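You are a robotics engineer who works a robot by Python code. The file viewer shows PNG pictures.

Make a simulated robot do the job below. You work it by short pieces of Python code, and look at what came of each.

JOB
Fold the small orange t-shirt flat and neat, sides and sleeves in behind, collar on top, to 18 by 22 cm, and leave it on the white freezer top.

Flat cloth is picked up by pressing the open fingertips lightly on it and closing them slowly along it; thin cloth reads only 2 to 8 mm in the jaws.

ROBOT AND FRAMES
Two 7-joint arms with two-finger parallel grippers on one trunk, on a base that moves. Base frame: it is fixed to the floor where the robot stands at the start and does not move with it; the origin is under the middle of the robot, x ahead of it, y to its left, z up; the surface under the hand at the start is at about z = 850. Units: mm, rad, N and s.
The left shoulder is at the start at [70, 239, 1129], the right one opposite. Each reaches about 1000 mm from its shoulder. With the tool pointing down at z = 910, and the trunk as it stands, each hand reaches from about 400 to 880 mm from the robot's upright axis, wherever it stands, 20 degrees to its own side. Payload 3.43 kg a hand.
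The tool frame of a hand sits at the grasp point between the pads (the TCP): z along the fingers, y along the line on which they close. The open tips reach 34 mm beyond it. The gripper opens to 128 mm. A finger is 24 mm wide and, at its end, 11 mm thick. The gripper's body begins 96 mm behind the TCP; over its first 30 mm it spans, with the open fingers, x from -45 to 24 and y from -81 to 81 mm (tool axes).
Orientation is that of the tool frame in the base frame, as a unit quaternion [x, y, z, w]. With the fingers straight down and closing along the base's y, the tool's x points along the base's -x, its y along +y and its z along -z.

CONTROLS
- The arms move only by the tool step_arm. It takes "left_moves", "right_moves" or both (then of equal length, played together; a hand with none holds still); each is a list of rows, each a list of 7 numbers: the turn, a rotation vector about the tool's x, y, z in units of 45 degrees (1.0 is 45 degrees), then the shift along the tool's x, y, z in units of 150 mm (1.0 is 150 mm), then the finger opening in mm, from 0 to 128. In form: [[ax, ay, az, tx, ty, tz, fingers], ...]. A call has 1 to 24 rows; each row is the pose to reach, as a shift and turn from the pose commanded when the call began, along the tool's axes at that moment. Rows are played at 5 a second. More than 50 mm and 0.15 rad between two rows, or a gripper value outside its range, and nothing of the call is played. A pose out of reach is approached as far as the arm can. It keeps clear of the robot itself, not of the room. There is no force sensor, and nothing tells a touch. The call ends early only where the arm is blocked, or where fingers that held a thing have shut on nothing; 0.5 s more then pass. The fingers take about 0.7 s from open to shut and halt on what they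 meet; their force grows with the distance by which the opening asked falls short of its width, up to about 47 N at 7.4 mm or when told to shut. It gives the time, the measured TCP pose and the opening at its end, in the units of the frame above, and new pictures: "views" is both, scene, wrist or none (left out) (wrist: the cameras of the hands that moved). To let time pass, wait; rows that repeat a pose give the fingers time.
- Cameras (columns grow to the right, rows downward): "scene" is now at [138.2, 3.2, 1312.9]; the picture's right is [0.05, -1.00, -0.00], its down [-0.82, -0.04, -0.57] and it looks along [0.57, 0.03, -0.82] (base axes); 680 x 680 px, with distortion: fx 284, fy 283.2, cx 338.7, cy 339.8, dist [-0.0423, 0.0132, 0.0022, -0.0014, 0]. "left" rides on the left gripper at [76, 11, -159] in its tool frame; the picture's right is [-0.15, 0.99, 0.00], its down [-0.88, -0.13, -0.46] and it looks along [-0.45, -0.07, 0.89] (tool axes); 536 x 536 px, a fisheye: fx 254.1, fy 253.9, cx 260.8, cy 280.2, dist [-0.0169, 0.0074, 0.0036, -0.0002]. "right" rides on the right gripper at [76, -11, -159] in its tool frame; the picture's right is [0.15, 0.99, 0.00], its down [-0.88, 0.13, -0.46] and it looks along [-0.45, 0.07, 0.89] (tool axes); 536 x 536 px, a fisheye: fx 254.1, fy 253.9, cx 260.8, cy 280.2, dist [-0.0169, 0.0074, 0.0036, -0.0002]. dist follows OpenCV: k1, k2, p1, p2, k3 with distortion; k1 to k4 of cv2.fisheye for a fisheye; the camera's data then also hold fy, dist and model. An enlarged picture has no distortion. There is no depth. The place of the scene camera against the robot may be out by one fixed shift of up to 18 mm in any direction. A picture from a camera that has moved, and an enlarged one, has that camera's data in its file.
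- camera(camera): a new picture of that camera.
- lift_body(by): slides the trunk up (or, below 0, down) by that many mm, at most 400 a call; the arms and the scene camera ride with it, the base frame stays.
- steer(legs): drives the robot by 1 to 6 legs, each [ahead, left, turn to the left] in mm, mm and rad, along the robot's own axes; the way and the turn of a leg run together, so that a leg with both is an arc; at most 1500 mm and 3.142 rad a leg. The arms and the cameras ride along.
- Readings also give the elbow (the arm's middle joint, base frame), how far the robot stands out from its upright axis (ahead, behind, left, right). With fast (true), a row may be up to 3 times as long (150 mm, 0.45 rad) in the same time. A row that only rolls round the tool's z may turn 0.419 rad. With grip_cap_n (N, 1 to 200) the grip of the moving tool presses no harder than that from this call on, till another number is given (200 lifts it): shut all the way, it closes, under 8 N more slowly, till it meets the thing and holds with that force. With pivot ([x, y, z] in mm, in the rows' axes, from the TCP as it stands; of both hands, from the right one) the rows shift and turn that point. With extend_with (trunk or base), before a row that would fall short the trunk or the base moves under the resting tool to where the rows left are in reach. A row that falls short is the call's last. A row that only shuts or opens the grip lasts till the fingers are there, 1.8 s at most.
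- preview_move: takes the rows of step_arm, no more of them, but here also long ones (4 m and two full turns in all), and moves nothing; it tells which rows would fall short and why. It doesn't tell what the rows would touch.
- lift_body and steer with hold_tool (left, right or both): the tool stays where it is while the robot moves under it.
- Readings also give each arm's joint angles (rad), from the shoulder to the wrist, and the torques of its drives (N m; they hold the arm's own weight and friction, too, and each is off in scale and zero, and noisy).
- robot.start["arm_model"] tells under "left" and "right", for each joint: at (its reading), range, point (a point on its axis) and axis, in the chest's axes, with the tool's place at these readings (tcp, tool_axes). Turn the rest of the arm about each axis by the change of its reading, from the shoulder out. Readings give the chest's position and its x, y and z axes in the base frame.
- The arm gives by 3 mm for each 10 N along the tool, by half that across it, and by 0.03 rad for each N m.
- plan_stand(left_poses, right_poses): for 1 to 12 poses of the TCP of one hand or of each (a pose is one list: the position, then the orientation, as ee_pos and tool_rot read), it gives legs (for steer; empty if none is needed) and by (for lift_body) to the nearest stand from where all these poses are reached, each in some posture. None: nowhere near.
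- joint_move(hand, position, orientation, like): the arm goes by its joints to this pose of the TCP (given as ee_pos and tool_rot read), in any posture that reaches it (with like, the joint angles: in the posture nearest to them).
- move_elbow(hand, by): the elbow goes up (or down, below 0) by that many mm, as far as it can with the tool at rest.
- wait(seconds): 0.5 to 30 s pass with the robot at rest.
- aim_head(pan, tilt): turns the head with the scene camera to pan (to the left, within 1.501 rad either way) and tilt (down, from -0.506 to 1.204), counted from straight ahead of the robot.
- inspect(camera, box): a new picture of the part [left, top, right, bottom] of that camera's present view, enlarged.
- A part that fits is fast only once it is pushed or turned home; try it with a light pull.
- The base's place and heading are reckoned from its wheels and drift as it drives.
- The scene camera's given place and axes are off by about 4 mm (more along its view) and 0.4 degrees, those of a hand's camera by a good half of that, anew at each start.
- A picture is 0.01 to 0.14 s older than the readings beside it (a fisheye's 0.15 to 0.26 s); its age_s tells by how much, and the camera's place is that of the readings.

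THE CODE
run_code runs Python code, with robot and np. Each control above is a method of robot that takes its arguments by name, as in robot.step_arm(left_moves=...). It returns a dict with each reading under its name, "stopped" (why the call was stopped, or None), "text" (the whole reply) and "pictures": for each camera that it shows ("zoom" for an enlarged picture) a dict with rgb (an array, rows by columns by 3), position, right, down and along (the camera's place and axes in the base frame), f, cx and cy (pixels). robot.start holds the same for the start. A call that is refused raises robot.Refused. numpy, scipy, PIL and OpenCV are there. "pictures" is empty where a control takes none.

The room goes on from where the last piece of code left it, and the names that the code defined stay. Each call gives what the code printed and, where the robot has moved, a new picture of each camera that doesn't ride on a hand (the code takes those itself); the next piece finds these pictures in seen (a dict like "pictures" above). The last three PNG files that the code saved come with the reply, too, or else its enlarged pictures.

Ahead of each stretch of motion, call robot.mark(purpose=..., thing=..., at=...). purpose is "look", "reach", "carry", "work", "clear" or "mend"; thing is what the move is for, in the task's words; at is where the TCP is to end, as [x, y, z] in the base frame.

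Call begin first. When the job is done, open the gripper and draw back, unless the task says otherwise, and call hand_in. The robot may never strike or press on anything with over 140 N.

Request:
begin()

```text
The code runs in /workdir/runs/start0.
t: 0.0
left_ee_pos: [519.8, 49.5, 1178.3]
left_tool_rot: [0.001, 1.0, 0.0, -0.001]
left_gripper_width: 127.8
left_joint angles: [2.15, 0.379, -1.58, 1.684, -1.011, 1.705, -1.799]
left_joint torques: [14.27, -0.84, 5.34, -3.42, -0.01, -0.03, 0.05]
left_elbow: [413.0, 367.0, 1354.0]
right_ee_pos: [438.1, -285.0, 1084.3]
right_tool_rot: [0.001, 1.0, 0.0, 0.0]
right_gripper_width: 127.8
right_joint angles: [2.155, 1.004, -1.693, 2.199, -1.101, 1.689, -1.937]
right_joint torques: [16.23, -7.11, 7.19, -1.86, 0.0, 0.2, 0.14]
right_elbow: [287.0, -583.0, 1268.0]
trunk travel left (down, up): [-609.0, 331.0]
robot x, y, heading: [0.7, -1.9, 0.003]
stands out: [570.0, 300.0, 430.0, 660.0]
chest position: [4.2, -1.2, 1128.8]
chest axes: [[1.0, 0.0, -0.0037], [0.0, 1.0, 0.001], [0.0037, -0.001, 1.0]]
head pan, tilt: [0.054, 0.955]
at 0 s; pictures: scene
```

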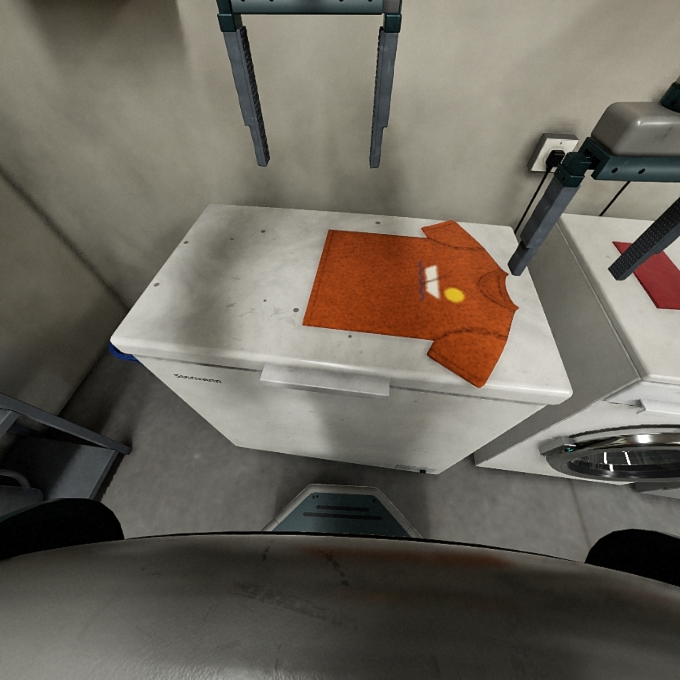

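```python
import json
from PIL import Image
s=robot.start
print({k:(v if k not in('pictures','text') else None) for k,v in s.items()})
p=s['pictures']['scene']
print({k:v for k,v in p.items() if k!='rgb'})
z=robot.inspect(camera='scene',box=[280,180,560,420])
print(z['text'])
print({k:v for k,v in z['pictures']['zoom'].items() if k!='rgb'}, z['pictures']['zoom']['rgb'].shape)
```

```text
{'stopped': None, 'text': None, 't': 0.0, 'left_ee_pos': [519.8, 49.5, 1178.3], 'left_tool_rot': [0.001, 1.0, 0.0, -0.001], 'left_gripper_width': 127.8, 'left_joint angles': [2.15, 0.379, -1.58, 1.684, -1.011, 1.705, -1.799], 'left_joint torques': [14.27, -0.84, 5.34, -3.42, -0.01, -0.03, 0.05], 'left_elbow': [413.0, 367.0, 1354.0], 'right_ee_pos': [438.1, -285.0, 1084.3], 'right_tool_rot': [0.001, 1.0, 0.0, 0.0], 'right_gripper_width': 127.8, 'right_joint angles': [2.155, 1.004, -1.693, 2.199, -1.101, 1.689, -1.937], 'right_joint torques': [16.23, -7.11, 7.19, -1.86, 0.0, 0.2, 0.14], 'right_elbow': [287.0, -583.0, 1268.0], 'trunk travel left (down, up)': [-609.0, 331.0], 'robot x, y, heading': [0.7, -1.9, 0.003], 'stands out': [570.0, 300.0, 430.0, 660.0], 'chest position': [4.2, -1.2, 1128.8], 'chest axes': [[1.0, 0.0, -0.0037], [0.0, 1.0, 0.001], [0.0037, -0.001, 1.0]], 'head pan, tilt': [0.054, 0.955], 'pictures': None, 'arm_model': {'left': {'at': [2.15077, 0.37821, -1.58005, 1.68459, -1.01089, 1.70536, -1.79978], 'range': [[-1.15192, 2.96706], [-0.40143, 2.56563], [-2.56563, 2.56563], [0.03491, 2.51327], [-2.86234, 2.86234], [-2.00713, 2.00713], [-3.00197, 3.00197]], 'point': [[65.8, 164.4, 0.4], [65.8, 240.6, 0.4], [165.5, 288.1, 66.1], [408.3, 368.7, 226.0], [458.6, 273.2, 258.1], [509.7, 52.3, 289.5], [510.0, 52.2, 234.5]], 'axis': [[0.0, -1.0, 0.001], [-0.551, 0.0009, 0.8345],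 [-0.7755, -0.3697, -0.5117], [0.5481, 0.0078, -0.8364], [-0.2231, 0.9651, -0.1372], [0.9741, 0.226, 0.0055], [-0.006, 0.0018, 1.0]], 'slides': [False, False, False, False, False, False, False], 'tcp': [511.1, 51.9, 53.5], 'tool_axes': [[-1.0, 0.0011, -0.006], [0.0011, 1.0, -0.0018], [0.006, -0.0018, -1.0]]}, 'right': {'at': [2.15618, 1.00409, -1.69297, 2.19824, -1.10165, 1.68896, -1.93644], 'range': [[-1.15192, 2.96706], [-0.40143, 2.56563], [-2.56563, 2.56563], [0.03491, 2.51327], [-2.86234, 2.86234], [-2.00713, 2.00713], [-3.00197, 3.00197]], 'point': [[65.8, -162.1, 0.8], [65.8, -238.3, 0.8], [123.2, -346.7, 39.3], [282.0, -582.2, 140.8], [346.9, -494.4, 168.5], [428.4, -282.3, 195.6], [428.8, -282.4, 140.6]], 'axis': [[0.0, -1.0, 0.001], [0.5555, -0.0009, -0.8315], [0.4464, -0.8433, 0.2991], [-0.4658, 0.0664, 0.8824], [0.3564, 0.9268, 0.1184], [-0.933, 0.3597, -0.0073], [0.007, -0.0021, -1.0]], 'slides': [False, False, False, False, False, False, False], 'tcp': [430.1, -282.8, -40.4], 'tool_axes': [[-1.0, 0.0023, -0.007], [0.0023, 1.0, -0.0021], [0.007, -0.0021, -1.0]]}}}
{'position': array([ 138.2,    3.2, 1312.9]), 'right': array([ 0.0541, -0.9985, -0.0012]), 'down': array([-0.8175, -0.0436, -0.5742]), 'along': array([ 0.5733,  0.0321, -0.8187]), 'f': 284.0, 'cx': 338.7, 'cy': 339.8, 'fy': 283.2, 'dist': array([-0.0423,  0.0132,  0.0022, -0.0014,  0.    ]), 'model': 'radial', 'age_s': 0.026}
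2.35 times; it has an f, cx and cy of its own
{'position': array([ 138.2,    3.2, 1312.9]), 'right': array([ 0.0541, -0.9985, -0.0012]), 'down': array([-0.8175, -0.0436, -0.5742]), 'along': array([ 0.5733,  0.0321, -0.8187]), 'f': 668.2, 'cx': 140.0, 'cy': 439.3, 'age_s': 0.026} (680, 680, 3)
at 0 s; pictures: 002_zoom.png
```

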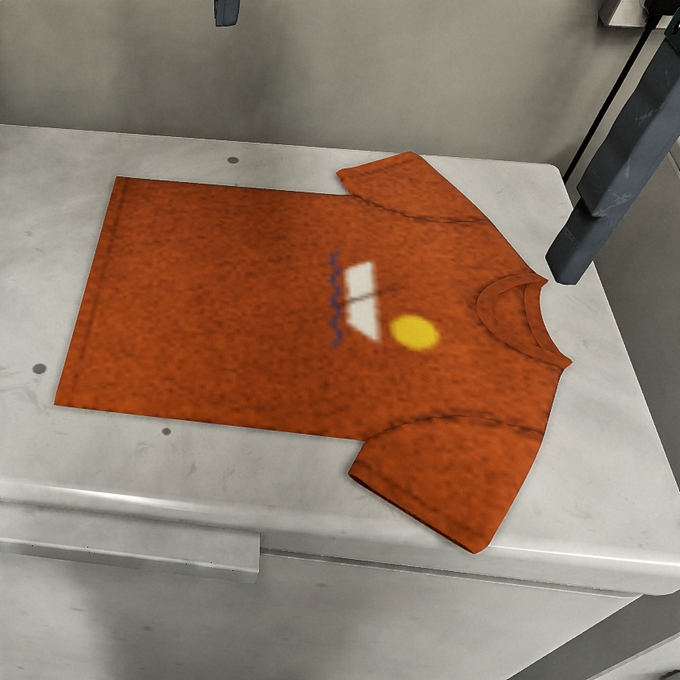

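```python
import cv2
def save(p,name): Image.fromarray(p['rgb']).save(name)
L0=robot.camera(camera='left'); R0=robot.camera(camera='right')
pl=L0['pictures']['left']; pr=R0['pictures']['right']
for q in (pl,pr): print({k:v for k,v in q.items() if k!='rgb'})
save(pl,'l.png'); save(pr,'r.png')
Z0=z['pictures']['zoom']; S0=p
```

```text
{'position': array([ 443.1,   60.2, 1337.8]), 'right': array([1.485e-01, 9.890e-01, 8.000e-04]), 'down': array([ 0.8807, -0.1326,  0.4547]), 'along': array([ 0.4499, -0.0668, -0.8906]), 'f': 254.1, 'cx': 260.8, 'cy': 280.2, 'fy': 253.9, 'dist': array([-0.0169,  0.0074,  0.0036, -0.0002]), 'model': 'fisheye', 'age_s': 0.218}
{'position': array([ 360.9, -295.4, 1242.6]), 'right': array([-1.431e-01,  9.897e-01,  7.000e-04]), 'down': array([0.8811, 0.1271, 0.4556]), 'along': array([ 0.4509,  0.0658, -0.8902]), 'f': 254.1, 'cx': 260.8, 'cy': 280.2, 'fy': 253.9, 'dist': array([-0.0169,  0.0074,  0.0036, -0.0002]), 'model': 'fisheye', 'age_s': 0.234}
at 0 s; pictures: l.png, r.png
```

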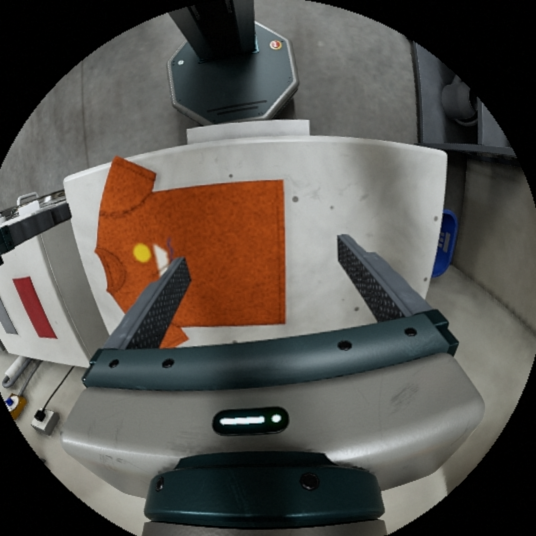

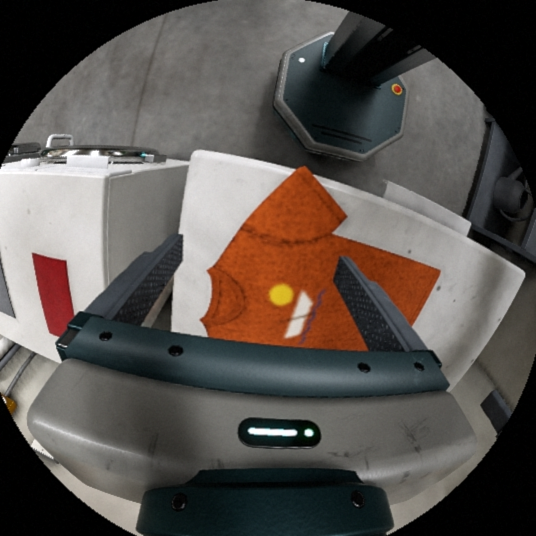

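```python
ZL=robot.inspect(camera='left',box=[70,130,310,370])['pictures']['zoom']
ZR=robot.inspect(camera='right',box=[190,130,460,400])['pictures']['zoom']
for q in (ZL,ZR): print({k:v for k,v in q.items() if k!='rgb'},q['rgb'].shape)
```

```text
{'position': array([ 443.1,   60.2, 1337.8]), 'right': array([1.485e-01, 9.890e-01, 8.000e-04]), 'down': array([ 0.8807, -0.1326,  0.4547]), 'along': array([ 0.4499, -0.0668, -0.8906]), 'f': 394.1, 'cx': 445.7, 'cy': 349.9, 'age_s': 0.218} (536, 536, 3)
{'position': array([ 360.9, -295.4, 1242.6]), 'right': array([-1.431e-01,  9.897e-01,  7.000e-04]), 'down': array([0.8811, 0.1271, 0.4556]), 'along': array([ 0.4509,  0.0658, -0.8902]), 'f': 336.3, 'cx': 119.3, 'cy': 307.4, 'age_s': 0.234} (536, 536, 3)
at 0 s; pictures: 005_zoom.png, 006_zoom.png
```

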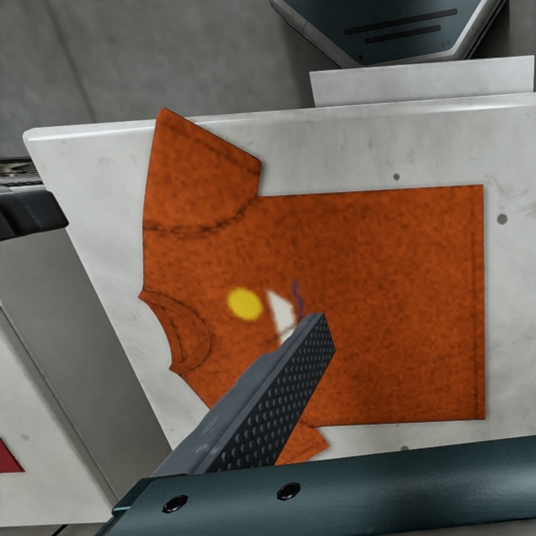

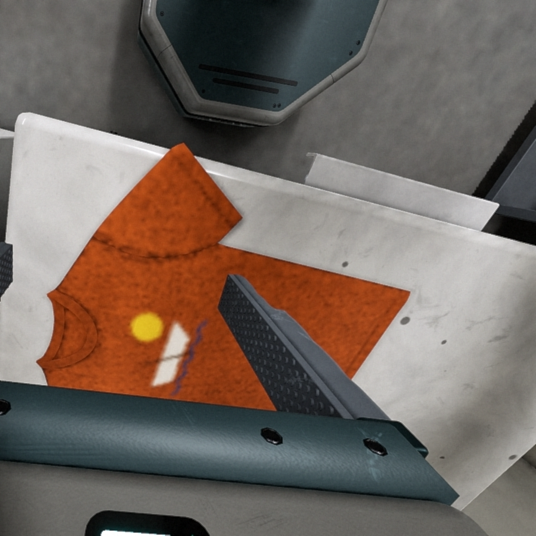

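```python
def ray(p,u,v):
    f=p['f']; fy=p.get('fy',f)
    m=p.get('model')
    if m=='radial':
        K=np.array([[f,0,p['cx']],[0,fy,p['cy']],[0,0,1.]])
        x,y=cv2.undistortPointsIter(np.array([[[u,v]]],float),K,np.array(p['dist'],float),None,None,(3,50,1e-9))[0,0]
    elif m=='fisheye':
        K=np.array([[f,0,p['cx']],[0,fy,p['cy']],[0,0,1.]])
        x,y=cv2.fisheye.undistortPoints(np.array([[[u,v]]],float),K,np.array(p['dist'],float))[0,0]
    else:
        x,y=(u-p['cx'])/f,(v-p['cy'])/fy
    d=p['right']*x+p['down']*y+p['along']
    return np.array(p['position'],float),d/np.linalg.norm(d)
def onz(p,u,v,z):
    o,d=ray(p,u,v); return o+d*(z-o[2])/d[2]
def tri(obs):
    A=np.zeros((3,3));b=np.zeros(3);rs=[]
    for p,u,v in obs:
        o,d=ray(p,u,v);M=np.eye(3)-np.outer(d,d);A+=M;b+=M@o;rs.append((o,M))
    X=np.linalg.solve(A,b)
    return X.round(1),[round(float(np.linalg.norm(M@(X-o))),1) for o,M in rs]
def proj(p,X):
    X=np.atleast_2d(np.array(X,float))-p['position']
    c=np.stack([X@p['right'],X@p['down'],X@p['along']],-1)
    f=p['f']; fy=p.get('fy',f); m=p.get('model')
    x=c[:,0]/c[:,2];y=c[:,1]/c[:,2]
    if m=='radial':
        k1,k2,p1,p2,k3=p['dist'];r2=x*x+y*y;g=1+k1*r2+k2*r2**2+k3*r2**3
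        x,y=x*g+2*p1*x*y+p2*(r2+2*x*x),y*g+p1*(r2+2*y*y)+2*p2*x*y
    elif m=='fisheye':
        k=p['dist'];r=np.hypot(c[:,0],c[:,1]);t=np.arctan2(r,c[:,2])
        td=t*(1+k[0]*t**2+k[1]*t**4+k[2]*t**6+k[3]*t**8)
        x=c[:,0]/np.maximum(r,1e-9)*td;y=c[:,1]/np.maximum(r,1e-9)*td
    return np.stack([x*f+p['cx'],y*fy+p['cy']],-1)
pts={'hem_near':[(Z0,54,404),(ZL,484,184),(ZR,410,292)],
'hem_far':[(Z0,116,176),(ZL,485,419)],
'spotA':[(Z0,39,369),(ZL,502,219),(ZR,405,321)],
'spotB':[(Z0,166,431.5),(ZL,396,176.5),(ZR,345,264)],
'cuff_near_low':[(Z0,348,472),(ZL,262,162),(ZR,243,218)],
'pit_near':[(Z0,364,440),(ZL,259,196),(ZR,219,243)],
'neck_near':[(Z0,572,362),(ZL,138,296),(ZR,47,295)],
'neck_far':[(Z0,548,281),(ZL,169,370),(ZR,36,362)],
'sun':[(Z0,415,332),(ZL,244.5,303.5),(ZR,147,327)],
'cuff_near_top':[(Z0,478,553),(ZL,164,107),(ZR,183,143)],
}
for k,o in pts.items():
    print(k,tri(o), tri(o[1:]) if len(o)>2 else '', [onz(*q,850).round(0) for q in o])
```

```text
hem_near (array([485.5,  96.5, 857.2]), [4.1, 1.7, 3.9]) (array([484.8,  98.6, 850.7]), [0.4, 0.4]) [array([496.,  99., 850.]), array([485.,  99., 850.]), array([485.,  99., 850.])]
hem_far (array([794. ,  65.4, 878.2]), [0.3, 0.3])  [array([836.,  70., 850.]), array([816.,  65., 850.])]
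spotA (array([526.5, 114.7, 854.9]), [4.0, 0.8, 3.7]) (array([526.2, 115.9, 849.5]), [0.6, 0.6]) [array([536., 118., 850.]), array([527., 116., 850.]), array([525., 115., 850.])]
spotB (array([ 4.628e+02, -5.000e-01,  8.552e+02]), [4.1, 1.8, 4.1]) (array([4.619e+02, 7.000e-01, 8.488e+02]), [0.8, 0.8]) [array([472.,  -0., 850.]), array([463.,   1., 850.]), array([461.,  -0., 850.])]
cuff_near_low (array([ 426.2, -143.8,  861.5]), [4.7, 3.9, 4.0]) (array([ 425. , -142.9,  852.9]), [0.9, 0.9]) [array([ 439., -150.,  850.]), array([ 426., -144.,  850.]), array([ 425., -142.,  850.])]
pit_near (array([ 459.2, -161.3,  858.8]), [5.4, 4.3, 4.5]) (array([ 458.5, -160.7,  848.9]), [1.0, 1.0]) [array([ 472., -168.,  850.]), array([ 459., -161.,  850.]), array([ 457., -161.,  850.])]
neck_near (array([ 551.8, -356.6,  861.8]), [5.6, 5.5, 3.4]) (array([ 553.6, -360.4,  850.5]), [1.4, 1.4]) [array([ 570., -371.,  850.]), array([ 552., -360.,  850.]), array([ 555., -361.,  850.])]
neck_far (array([ 659.9, -368.1,  859.9]), [5.6, 4.1, 3.8]) (array([ 662.9, -371.5,  850.3]), [0.4, 0.4]) [array([ 680., -381.,  850.]), array([ 663., -371.,  850.]), array([ 664., -372.,  850.])]
sun (array([ 580.9, -224.4,  862.1]), [5.7, 4.0, 4.2]) (array([ 582.1, -225.5,  852.7]), [0.2, 0.2]) [array([ 601., -234.,  850.]), array([ 583., -227.,  850.]), array([ 584., -225.,  850.])]
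cuff_near_top (array([ 361.4, -228.3,  860.9]), [5.5, 5.9, 3.2]) (array([ 359.3, -228.1,  849.5]), [0.9, 0.9]) [array([ 371., -239.,  850.]), array([ 360., -228.,  850.]), array([ 358., -228.,  850.])]
at 0 s; pictures: none, as the robot has not moved
```

```python
from scipy.optimize import least_squares
from scipy.spatial.transform import Rotation as Rot
P=[];O=[]
for k,o in pts.items():
    X=np.mean([onz(*q,851) for q in o[1:]],0); P.append(X);O.append(o[0][1:])
P=np.array(P);O=np.array(O,float)
def adj(p,x):
    q=dict(p);R=Rot.from_rotvec(x[3:]).as_matrix()
    q['position']=p['position']+x[:3]
    for k in('right','down','along'): q[k]=R@p[k]
    return q
r=least_squares(lambda x:np.r_[(proj(adj(Z0,x),P)-O).ravel(),x[3:]/0.007,x[:3]/15],np.zeros(6))
print(r.x, r.fun.round(1)); SC=r.x
def ortho(p,x0=300,x1=950,y0=-550,y1=550,z=851,s=1.0,grid=50,name=None):
    # picture: up = +x, left = +y
    xs=np.arange(x1,x0,-1/s);ys=np.arange(y1,y0,-1/s)
    Y,X=np.meshgrid(ys,xs)
    uv=proj(p,np.stack([X.ravel(),Y.ravel(),np.full(X.size,z)],-1)).reshape(X.shape+(2,)).astype(np.float32)
    im=cv2.remap(p['rgb'],uv[...,0],uv[...,1],cv2.INTER_CUBIC)
    raw=im.copy()
    if grid:
        ov=im.copy()
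        for x in range(int(np.ceil(x0/grid))*grid,x1,grid):
            v=int(round((x1-x)*s));cv2.line(ov,(0,v),(im.shape[1],v),(0,120,255),1)
        for y in range(int(np.ceil(y0/grid))*grid,y1,grid):
            u=int(round((y1-y)*s));cv2.line(ov,(u,0),(u,im.shape[0]),(0,120,255),1)
        im=cv2.addWeighted(im,.7,ov,.3,0)
        for x in range(int(np.ceil(x0/grid))*grid,x1,grid):
            cv2.putText(im,str(x),(2,int((x1-x)*s)-2),0,.4,(0,0,255),1)
        for y in range(int(np.ceil(y0/grid))*grid,y1,grid):
            cv2.putText(im,str(y),(int((y1-y)*s)+2,12),0,.4,(0,0,255),1)
    if name: Image.fromarray(im).save(name)
    return raw
ortho(adj(S0,SC),name='o1.png')
ortho(adj(Z0,SC),300,950,-500,200,s=1.4,name='o2.png')
ortho(pl,name='o3.png')
for k,(u,v) in dict(hem_near=(54,404),hem_far=(116,176),pit_far=(353,195),cuff_far_low=(335,172),cuff_far_top=(412,152),sh_far=(489,220),neck_far=(548,281),neck_near=(572,362),sh_near=(544,435),cuff_near_top=(478,553),cuff_near_low=(348,472),pit_near=(364,440),collar_front=(476,305)).items():
    print(k,onz(adj(Z0,SC),u,v,851).round(0))
```

```text
[-3.39622022e+00  5.85130193e+00 -1.52858251e+01 -1.11105090e-03
 -5.44230924e-03 -1.09927421e-02] [-1.3  0.2  0.2  1.2  0.6 -1.7  1.9 -1.2 -0.2  1.7  0.1  0.4  0.6 -0.7
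 -0.5 -1.8 -0.2  0.8 -1.1  0.9 -0.2 -0.8 -1.6 -0.2  0.4 -1. ]
hem_near [485.  97. 851.]
hem_far [817.  66. 851.]
pit_far [ 793. -199.  851.]
cuff_far_low [ 836. -184.  851.]
cuff_far_top [ 880. -280.  851.]
sh_far [ 754. -337.  851.]
neck_far [ 660. -371.  851.]
neck_near [ 553. -359.  851.]
sh_near [ 470. -309.  851.]
cuff_near_top [ 360. -229.  851.]
cuff_near_low [ 427. -143.  851.]
pit_near [ 459. -161.  851.]
collar_front [ 622. -291.  851.]
at 0 s; pictures: o1.png, o2.png, o3.png
```

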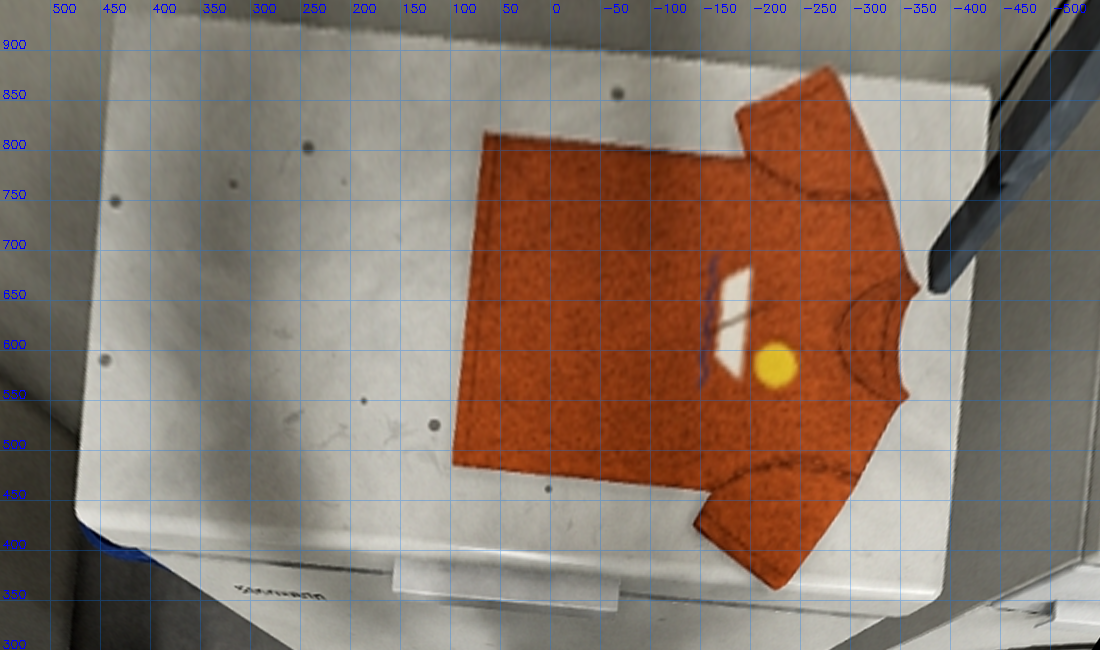

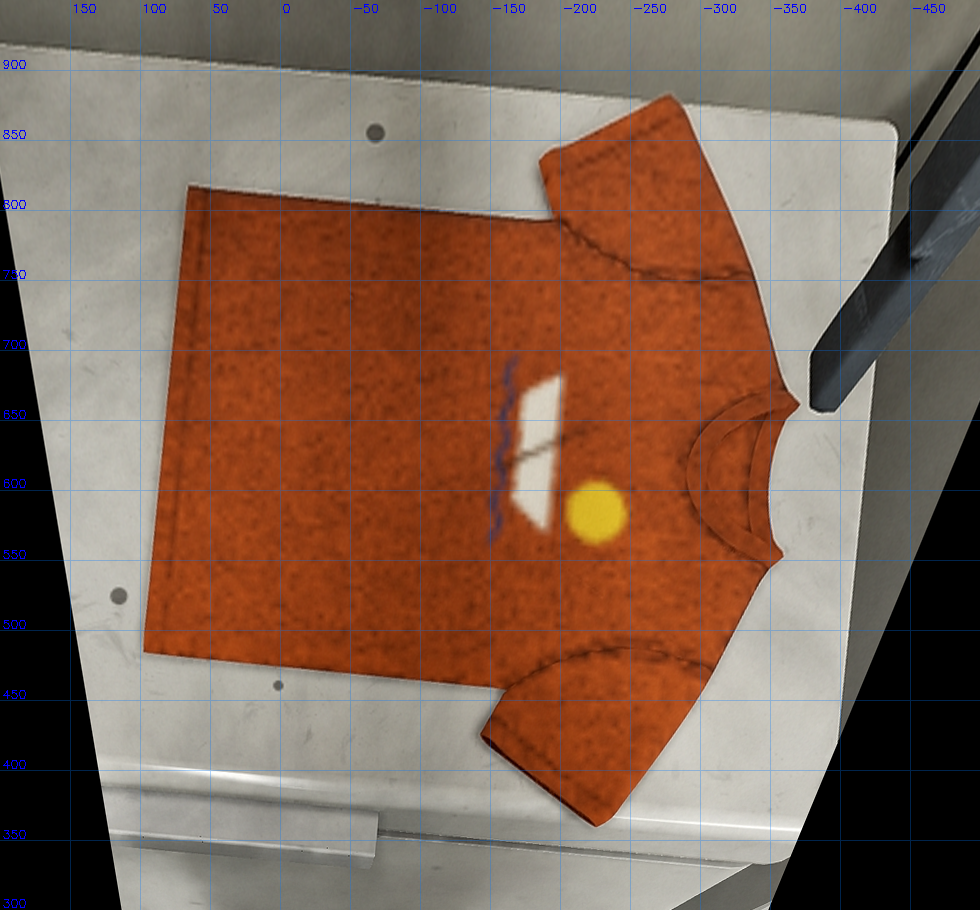

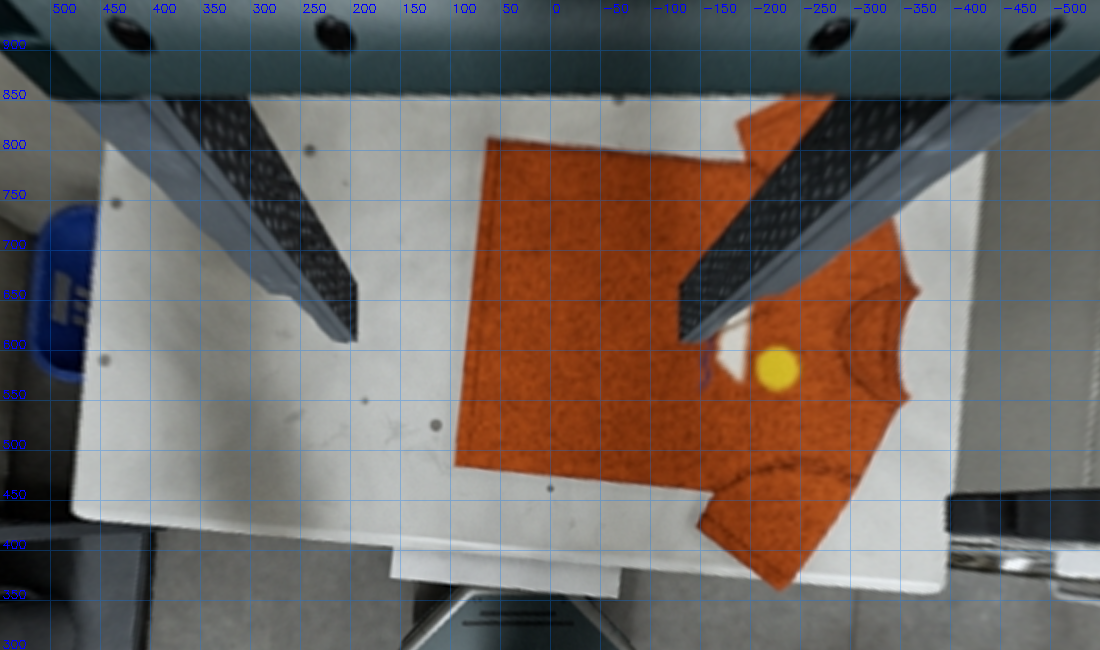

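```python
a=robot.inspect(camera='scene',box=[415,290,525,400])['pictures']['zoom']
b=robot.inspect(camera='left',box=[0,320,130,450])['pictures']['zoom']
c=robot.inspect(camera='scene',box=[480,110,620,250])['pictures']['zoom']
```

```text
at 0 s; pictures: 007_zoom.png, 008_zoom.png, 009_zoom.png
```

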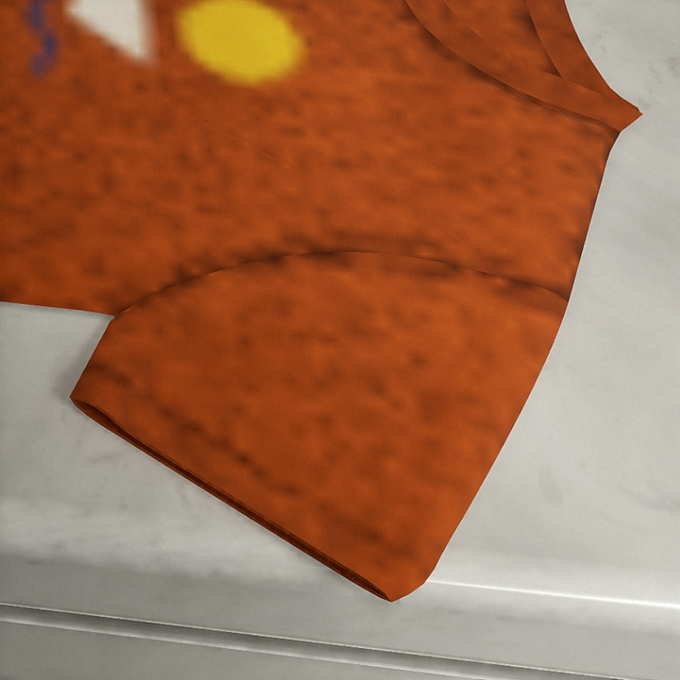

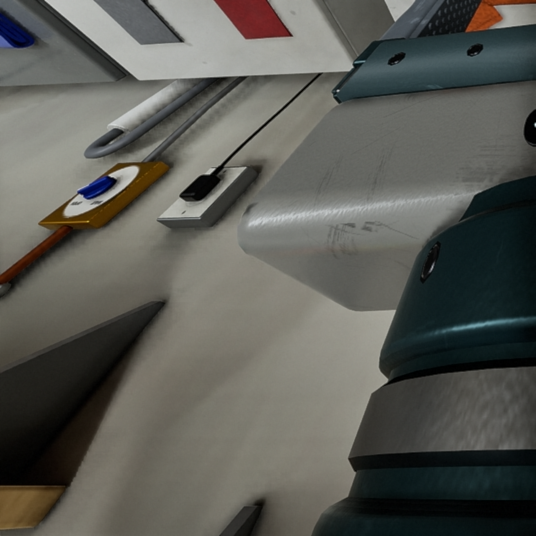

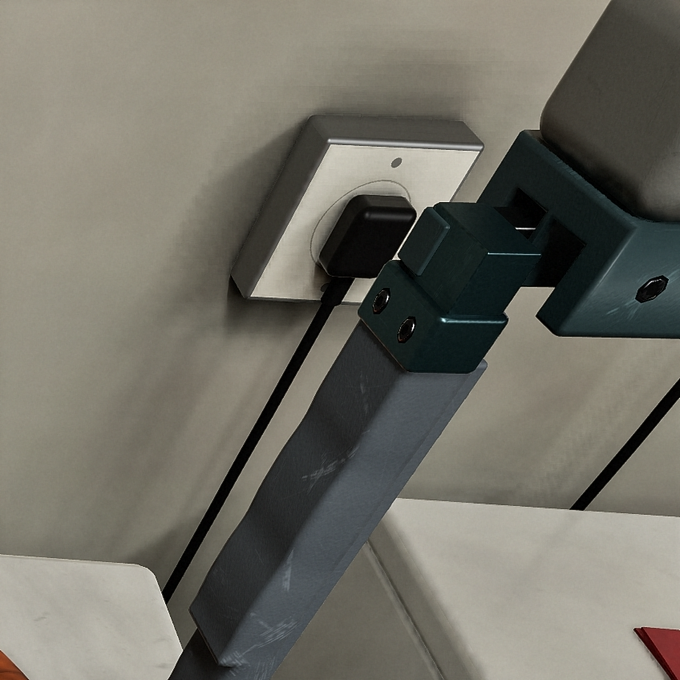

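```python
cc=adj(c,SC)
print(tri([(cc,328,143),(b,200,219)]),tri([(cc,313,116),(b,212,226)]),tri([(cc,484,148),(b,157,221)]),tri([(cc,231,277),(b,257,171)]))
d=robot.inspect(camera='scene',box=[0,0,240,240])['pictures']['zoom']
Image.fromarray(pl['rgb']).resize((1072,1072),Image.LANCZOS).save('l.png')
Image.fromarray(pr['rgb']).resize((1072,1072),Image.LANCZOS).save('r.png')
save(d,'d.png')
```

```text
(array([ 692.7, -314.3, 1177.6]), [55.8, 55.8]) (array([ 706.1, -312.5, 1179.6]), [54.3, 54.3]) (array([ 703.3, -375.2, 1172.9]), [55.2, 55.2]) (array([ 701.2, -311.9, 1134.5]), [58.9, 58.9])
at 0 s; pictures: l.png, r.png, d.png
```

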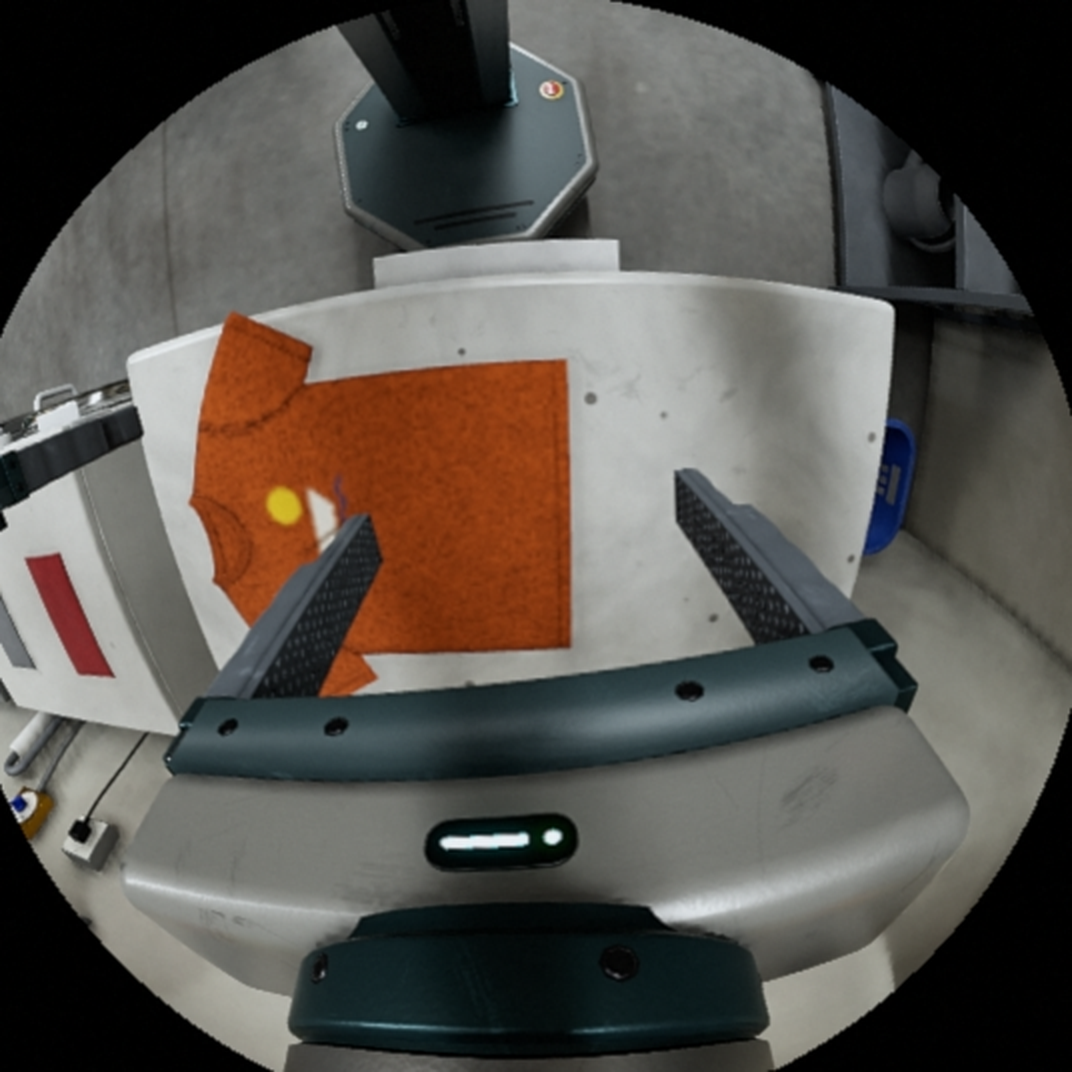

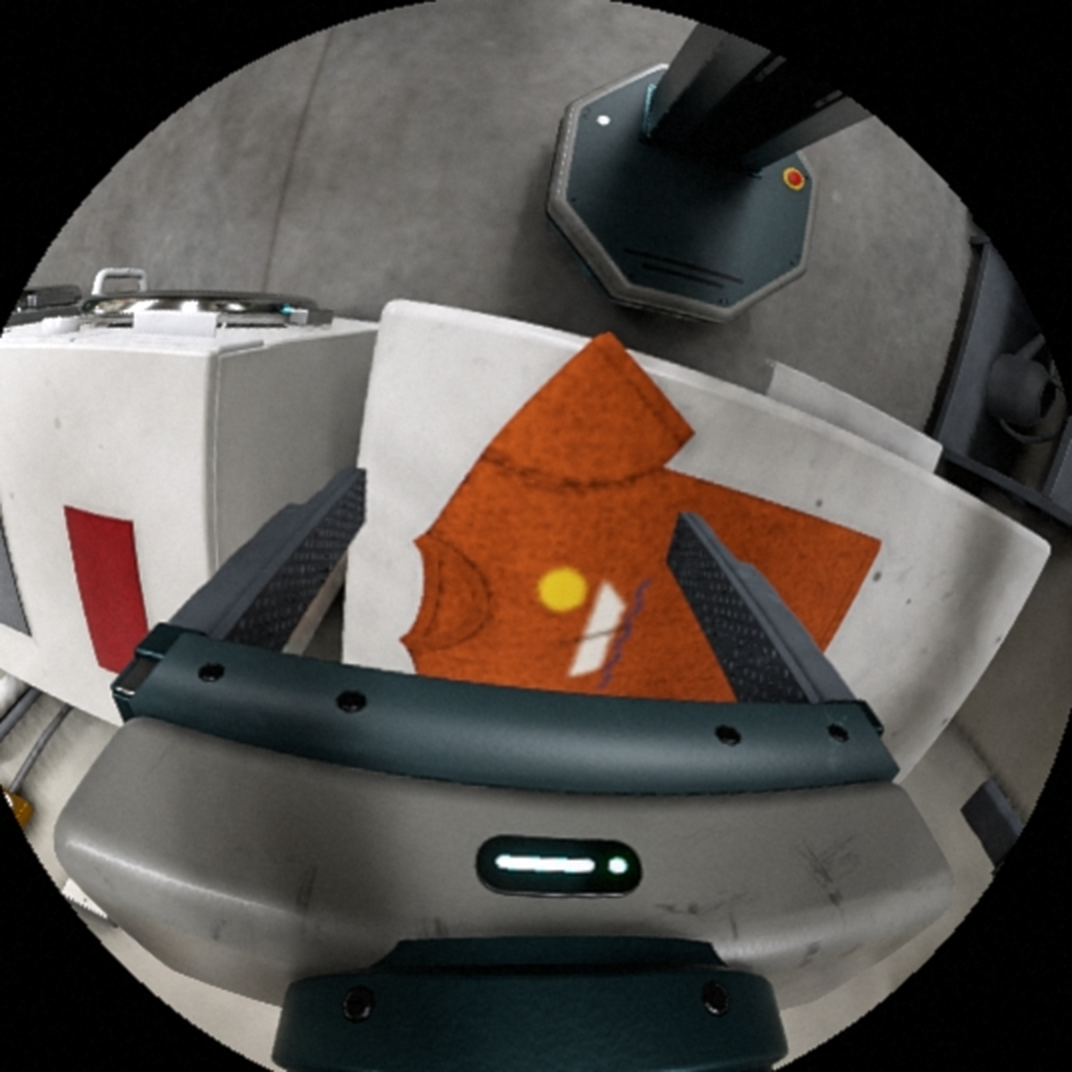

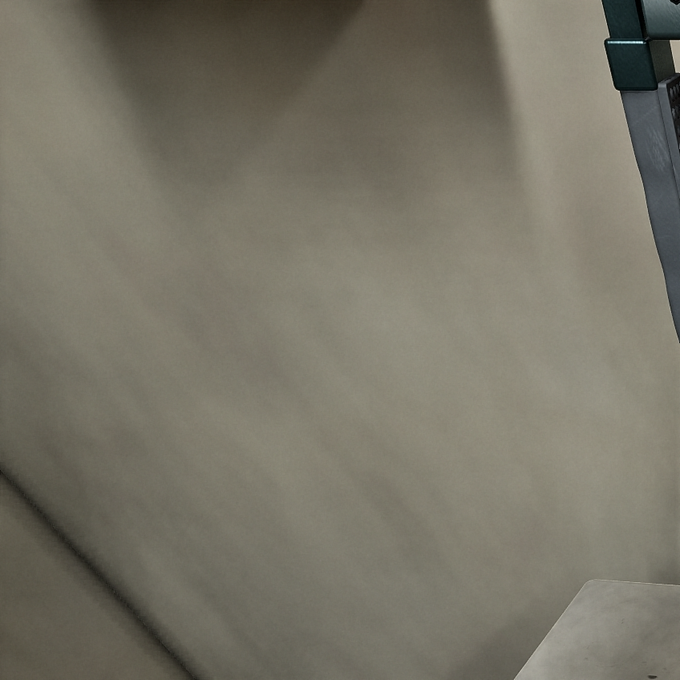

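```python
print('floor corner',onz(pl,452,265,0), 'left wall floor',onz(pl,466,170,0))
S0a=adj(S0,SC)
print(onz(S0a,130,306,0))
e=robot.inspect(camera='left',box=[20,400,200,536])['pictures']['zoom']
f_=robot.inspect(camera='right',box=[0,380,120,500])['pictures']['zoom']
g=robot.inspect(camera='left',box=[380,380,536,536])['pictures']['zoom']
```

```text
floor corner [1201.95234838 1334.11715469    0.        ] left wall floor [ 524.72393169 1390.67882655    0.        ]
[1260.4111082  1361.81102228    0.        ]
at 0 s; pictures: 011_zoom.png, 012_zoom.png, 013_zoom.png
```

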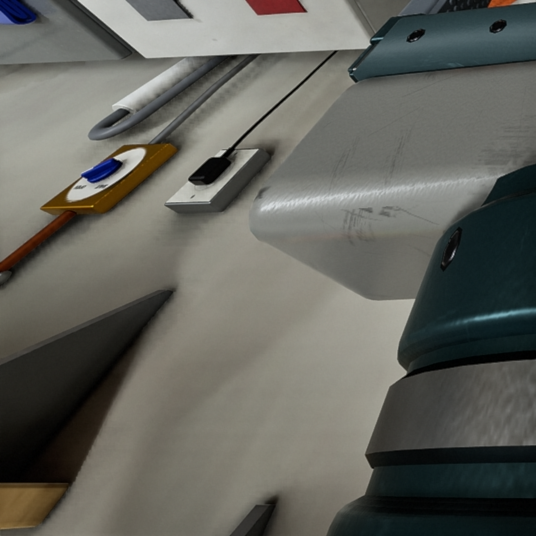

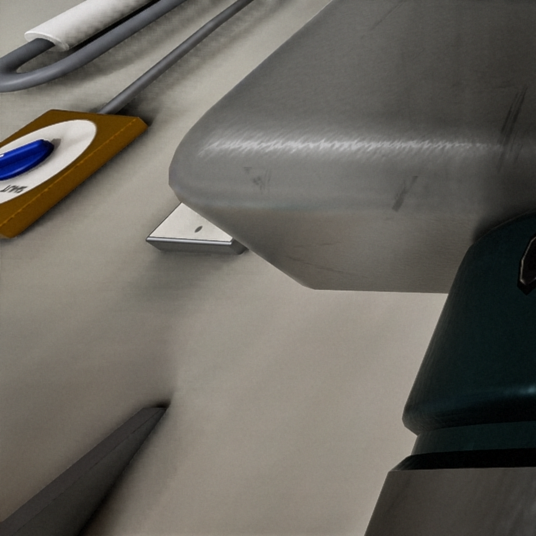

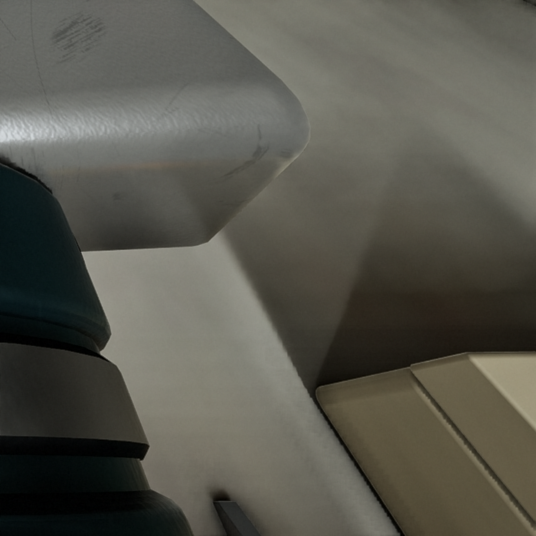

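```python
eu=np.array([np.cos(np.radians(5.5)),-np.sin(np.radians(5.5)),0]); ev=np.array([-eu[1],eu[0],0]); ez=np.array([0,0,1.])
print('bracket tip',tri([(e,172,291),(f_,165,407)]),'socket2',tri([(e,164,205),(f_,146,239)]))
def onwall(p,u,v,D):
    o,d=ray(p,u,v); return (o+d*(D-o@eu)/(d@eu)).round(0)
D=np.array([1202,1334,0])@eu; print(D, tri([(e,172,291),(f_,165,407)])[0]@eu)
for n,q in dict(br=(e,172,291),shelf=(e,70,483),br2=(e,275,503),br3=(g,220,498),cab=(g,316,392),sock=(cc,313,116),sockb=(cc,231,277)).items(): print(n,onwall(*q,D))
o,d=ray(g,470,353);print(o,d)
```

```text
bracket tip (array([1015.1, -685.1, 1211. ]), [3.0, 3.0]) socket2 (array([ 975.4, -799.4, 1122.7]), [2.9, 2.9])
1068.6079965753702 1076.0906060141288
br [1009. -675. 1210.]
shelf [1015. -606. 1337.]
br2 [1038. -373. 1347.]
br3 [1100.  279. 1346.]
cab [1114.  416. 1300.]
sock [1026. -496. 1026.]
sockb [1026. -496.  943.]
[ 443.1   60.2 1337.8] [ 0.78885363  0.61106983 -0.06560192]
at 0 s; pictures: none, as the robot has not moved
```

```python
from scipy.spatial.transform import Slerp
ZT=850.0
def W(a,b,z): return eu*a+ev*b+ez*z
def AB(X): X=np.asarray(X); return np.array([X@eu,X@ev,X[...,2]]).T.round(1)
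cmd={h:(np.array(s[h+'_ee_pos'],float),Rot.from_quat(s[h+'_tool_rot']),128.) for h in('left','right')}
def frame(xdir):
    z_=-ez; x_=np.array(xdir,float); return Rot.from_matrix(np.stack([x_,np.cross(z_,x_),z_],1))
def lean(R,toward,deg):
    # the wrist leans toward the given level direction
    return Rot.from_rotvec(np.cross(ez,toward)*np.radians(deg))*R
def tcp(tip,R): return np.array(tip,float)-R.apply([0,0,34.])
def rows(h,poses,base=None):
    p0,R0,_=base or cmd[h]
    return [list(map(float,np.r_[(R0.inv()*R).as_rotvec()/(np.pi/4),R0.inv().apply(p-p0)/150,g])) for p,R,g in poses]
def show(r):
    print('t',r.get('t'),'stopped',r['stopped'])
    for h in('left','right'):
        p=np.array(r[h+'_ee_pos']);R=Rot.from_quat(r[h+'_tool_rot'])
        print(h,'tip',AB(p+R.apply([0,0,34.])),'err',(p-cmd[h][0]).round(1),'rot err %.3f'%(R.inv()*cmd[h][1]).magnitude(),'grip',r[h+'_gripper_width'],'q',r[h+'_joint angles'],'tq',r[h+'_joint torques'],'elb',r[h+'_elbow'])
def play(left=None,right=None,views='none',**kw):
    n=len(left or right); global last
    for i in range(0,n,24):
        a={}
        if left: a['left_moves']=rows('left',left[i:i+24])
        if right: a['right_moves']=rows('right',right[i:i+24])
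        if i+24>=n and views!='none': a['views']=views
        last=robot.step_arm(**a,**kw)
        if last['stopped']:
            print(last['text']); return last
        if left: cmd['left']=left[i:i+24][-1]
        if right: cmd['right']=right[i:i+24][-1]
    show(last); return last
def prev(left=None,right=None):
    a={}
    if left: a['left_moves']=rows('left',left)
    if right: a['right_moves']=rows('right',right)
    print(robot.preview_move(**a)['text'])
def steps(ps,p0):
    q=[p0]+list(ps)
    return round(max(np.linalg.norm(q[i+1][0]-q[i][0]) for i in range(len(ps))),1),round(max((q[i+1][1]*q[i][1].inv()).magnitude() for i in range(len(ps))),3)
def ease(n,k=0.5):
    t=np.arange(1,n+1)/n; return (1-k)*t+k*(t*t*(3-2*t))
def bez(P,t):
    P=[np.array(p,float) for p in P]
    while len(P)>1: P=[(1-t)*P[i]+t*P[i+1] for i in range(len(P)-1)]
    return P[0]
def path(p0,p1,n,via=(),k=0.5):
    sl=Slerp([0,1],Rot.concatenate([p0[1],p1[1]]))
    return [(bez([p0[0],*via,p1[0]],t),sl(min(t,1.)),float(p0[2]+(p1[2]-p0[2])*t)) for t in ease(n,k)]
def fo(p,a0=330,a1=930,b0=-380,b1=540,z=852,s=1.2,grid=50,name=None,marks=()):
    # top view in the freezer's axes: up = +a (away), left = +b
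    A_,B_=np.meshgrid(np.arange(a1,a0,-1/s),np.arange(b1,b0,-1/s),indexing='ij')
    X=A_[...,None]*eu+B_[...,None]*ev+z*ez
    uv=proj(p,X.reshape(-1,3)).reshape(A_.shape+(2,)).astype(np.float32)
    raw=cv2.remap(p['rgb'],uv[...,0],uv[...,1],cv2.INTER_CUBIC); im=raw.copy(); ov=raw.copy()
    ga=range(int(np.ceil(a0/grid))*grid,a1,grid);gb=range(int(np.ceil(b0/grid))*grid,b1,grid)
    for x in ga: v=int(round((a1-x)*s));cv2.line(ov,(0,v),(im.shape[1],v),(0,160,255),1)
    for y in gb: u=int(round((b1-y)*s));cv2.line(ov,(u,0),(u,im.shape[0]),(0,160,255),1)
    im=cv2.addWeighted(im,.7,ov,.3,0)
    for x in ga: cv2.putText(im,str(x),(2,int((a1-x)*s)-2),0,.4,(0,0,255),1)
    for y in gb: cv2.putText(im,str(y),(int((b1-y)*s)+2,12),0,.4,(0,0,255),1)
    for m in marks: cv2.circle(im,(int(round((b1-m[1])*s)),int(round((a1-m[0])*s))),3,(0,255,0),-1)
    if name: Image.fromarray(im).save(name)
    return raw
RL=frame(-ev); RR=frame(ev)
A1=731.5; BL=129; BR=-263
fo(adj(Z0,SC),340,920,-360,200,s=1.6,name='o.png',marks=[(A1,BL),(A1,BR)])
hovL=(tcp(W(A1,BL,ZT+35),RL),RL,44.); hovR=(tcp(W(A1,BR,ZT+35),RR),RR,44.)
pL=path(cmd['left'],hovL,15,via=[hovL[0]+ez*120],k=.4); pR=path(cmd['right'],hovR,15,via=[hovR[0]+ez*120],k=.4)
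print(steps(pL,cmd['left']),steps(pR,cmd['right']))
def key(a,b,z,R,deg,g=0.):
    R2=lean(R,-eu,deg); return (tcp(W(a,b,z),R2),R2,g)
ks=[(A1,0,885,0),(A1,0,850,0),(760,30,1030,20),(858,130,1200,45),(650,130,1050,45),(480,130,862,40)]
prev([key(a,BL+db,z_,RL,dg) for a,db,z_,dg in ks],[key(a,BR+db,z_,RR,dg) for a,db,z_,dg in ks])
```

```text
(np.float64(30.9), 0.118) (np.float64(30.8), 0.133)
left hand would fall short: row 6 (row 6: joint 4 at its end (1 is at the shoulder); short by 85.0 mm and 0.035 rad; the last pose is in reach with the trunk moved by 150.0 mm; with extend_with the robot looks for a place from which the rows are in reach)
right hand would fall short: row 6 (row 6: joint 4 at its end (1 is at the shoulder); short by 132.0 mm and 0.052 rad; the last pose is in reach with the trunk moved by 150.0 mm; with extend_with the robot looks for a place from which the rows are in reach)
at 0 s; pictures: scene, o.png
```

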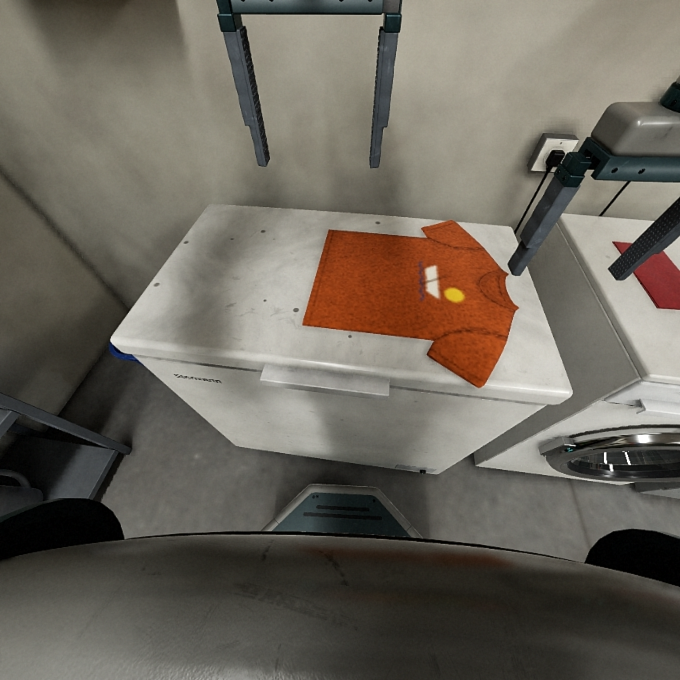

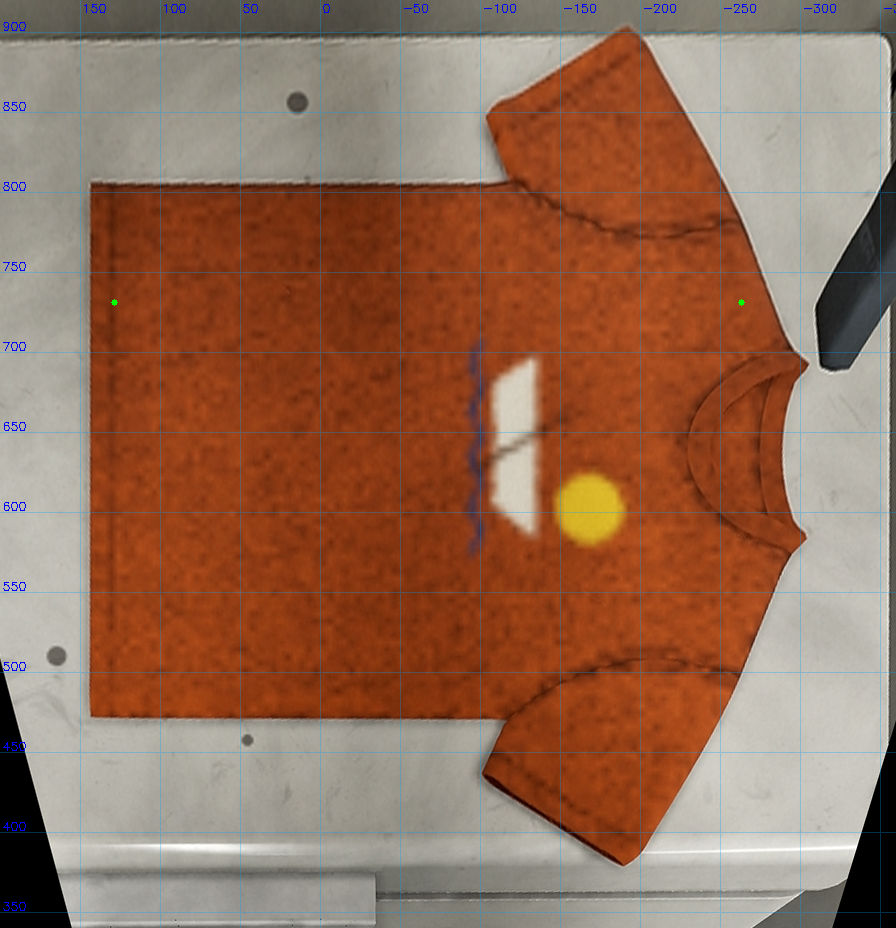

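```python
robot.mark(purpose='reach',thing='orange t-shirt',at=list(map(float,hovL[0])))
r=robot.lift_body(by=160,hold_tool='both'); show(r)
print(r['chest position'])
for h in('left','right'): cmd[h]=(np.array(r[h+'_ee_pos'],float),Rot.from_quat(r[h+'_tool_rot']),128.)
for af,dg,db in[(490,35,120),(500,35,120),(500,30,120)]:
    ks=[(A1,0,885,0),(A1,0,850,0),(760,30,1030,15),(af+375,db,1200,35),(650,db,1050,35),(af,db,862,dg)]
    prev([key(a,BL+db,z_,RL,dg) for a,db,z_,dg in ks],[key(a,BR+db,z_,RR,dg) for a,db,z_,dg in ks])
```

```text
t 2.9 stopped None
left tip [ 513.    98.9 1143.8] err [ 0.4 -0.2 -0.5] rot err 0.002 grip 127.8 q [1.957, 0.412, -1.709, 1.911, -1.23, 1.475, -1.684] tq [15.01, -0.15, 5.52, -2.19, -0.11, -0.09, 0.04] elb [447.0, 381.0, 1437.0]
right tip [ 463.4 -241.8 1049.7] err [ 0.1 -0.2 -0.6] rot err 0.003 grip 127.8 q [1.888, 1.045, -1.848, 2.342, -1.459, 1.461, -1.871] tq [16.61, -3.03, 7.41, 0.58, -0.07, 0.04, 0.21] elb [303.0, -594.0, 1355.0]
[4.9, -1.3, 1287.9]
every row is in reach
every row is in reach
every row is in reach
at 3 s; pictures: scene
```

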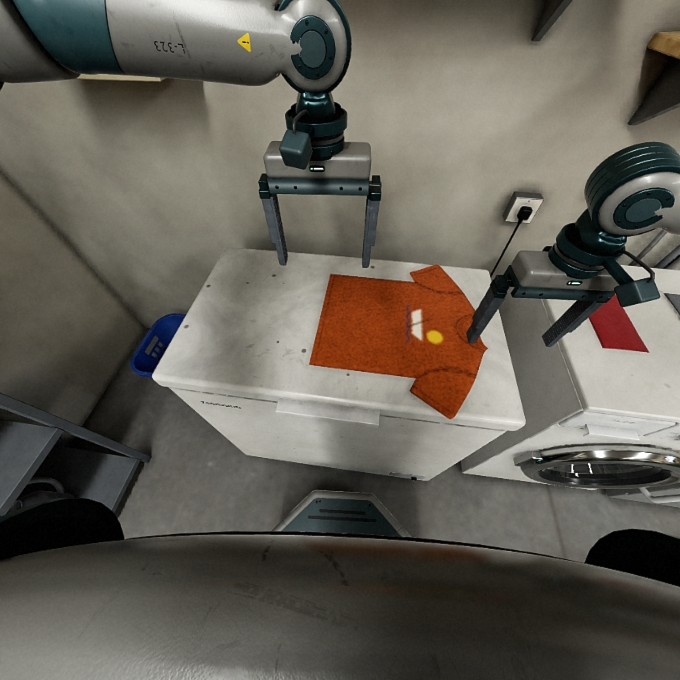

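```python
hovL=(tcp(W(A1,BL,ZT+14),RL),RL,44.); hovR=(tcp(W(A1,BR,ZT+14),RR),RR,44.)
pL=path(cmd['left'],hovL,15,via=[hovL[0]+ez*120],k=.4); pR=path(cmd['right'],hovR,15,via=[hovR[0]+ez*120],k=.4)
print(steps(pL,cmd['left']),steps(pR,cmd['right']))
robot.mark(purpose='reach',thing='orange t-shirt',at=list(map(float,hovL[0])))
r=play(pL,pR)
def wr(names=('left','right'),box=[130,110,400,380],fn='w.png'):
    out={}
    for h in names: out[h]=robot.inspect(camera=h,box=box)['pictures']['zoom']
    Image.fromarray(np.hstack([out[h]['rgb'] for h in names])).save(fn); return out
w1=wr()
f1={h:robot.camera(camera=h)['pictures'][h] for h in('left','right')}
Image.fromarray(np.hstack([f1[h]['rgb'] for h in f1])).save('f.png')
```

```text
(np.float64(32.4), 0.118) (np.float64(31.4), 0.133)
t 7.2 stopped None
left tip [730.9 129.9 865.3] err [-0.6  0.9  1.3] rot err 0.006 grip 43.9 q [1.508, 0.152, -1.939, 1.004, -1.422, 1.216, -0.834] tq [20.84, -0.05, 4.76, -1.46, -0.15, -0.02, 0.05] elb [497.0, 274.0, 1250.0]
right tip [ 730.9 -262.5  866.3] err [-0.7  0.5  2.3] rot err 0.006 grip 43.9 q [1.524, 0.684, -1.918, 1.311, -1.511, 1.189, -0.855] tq [28.03, 2.13, 8.05, 0.72, 0.03, 0.23, 0.12] elb [420.0, -487.0, 1261.0]
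at 7 s; pictures: scene, w.png, f.png
```

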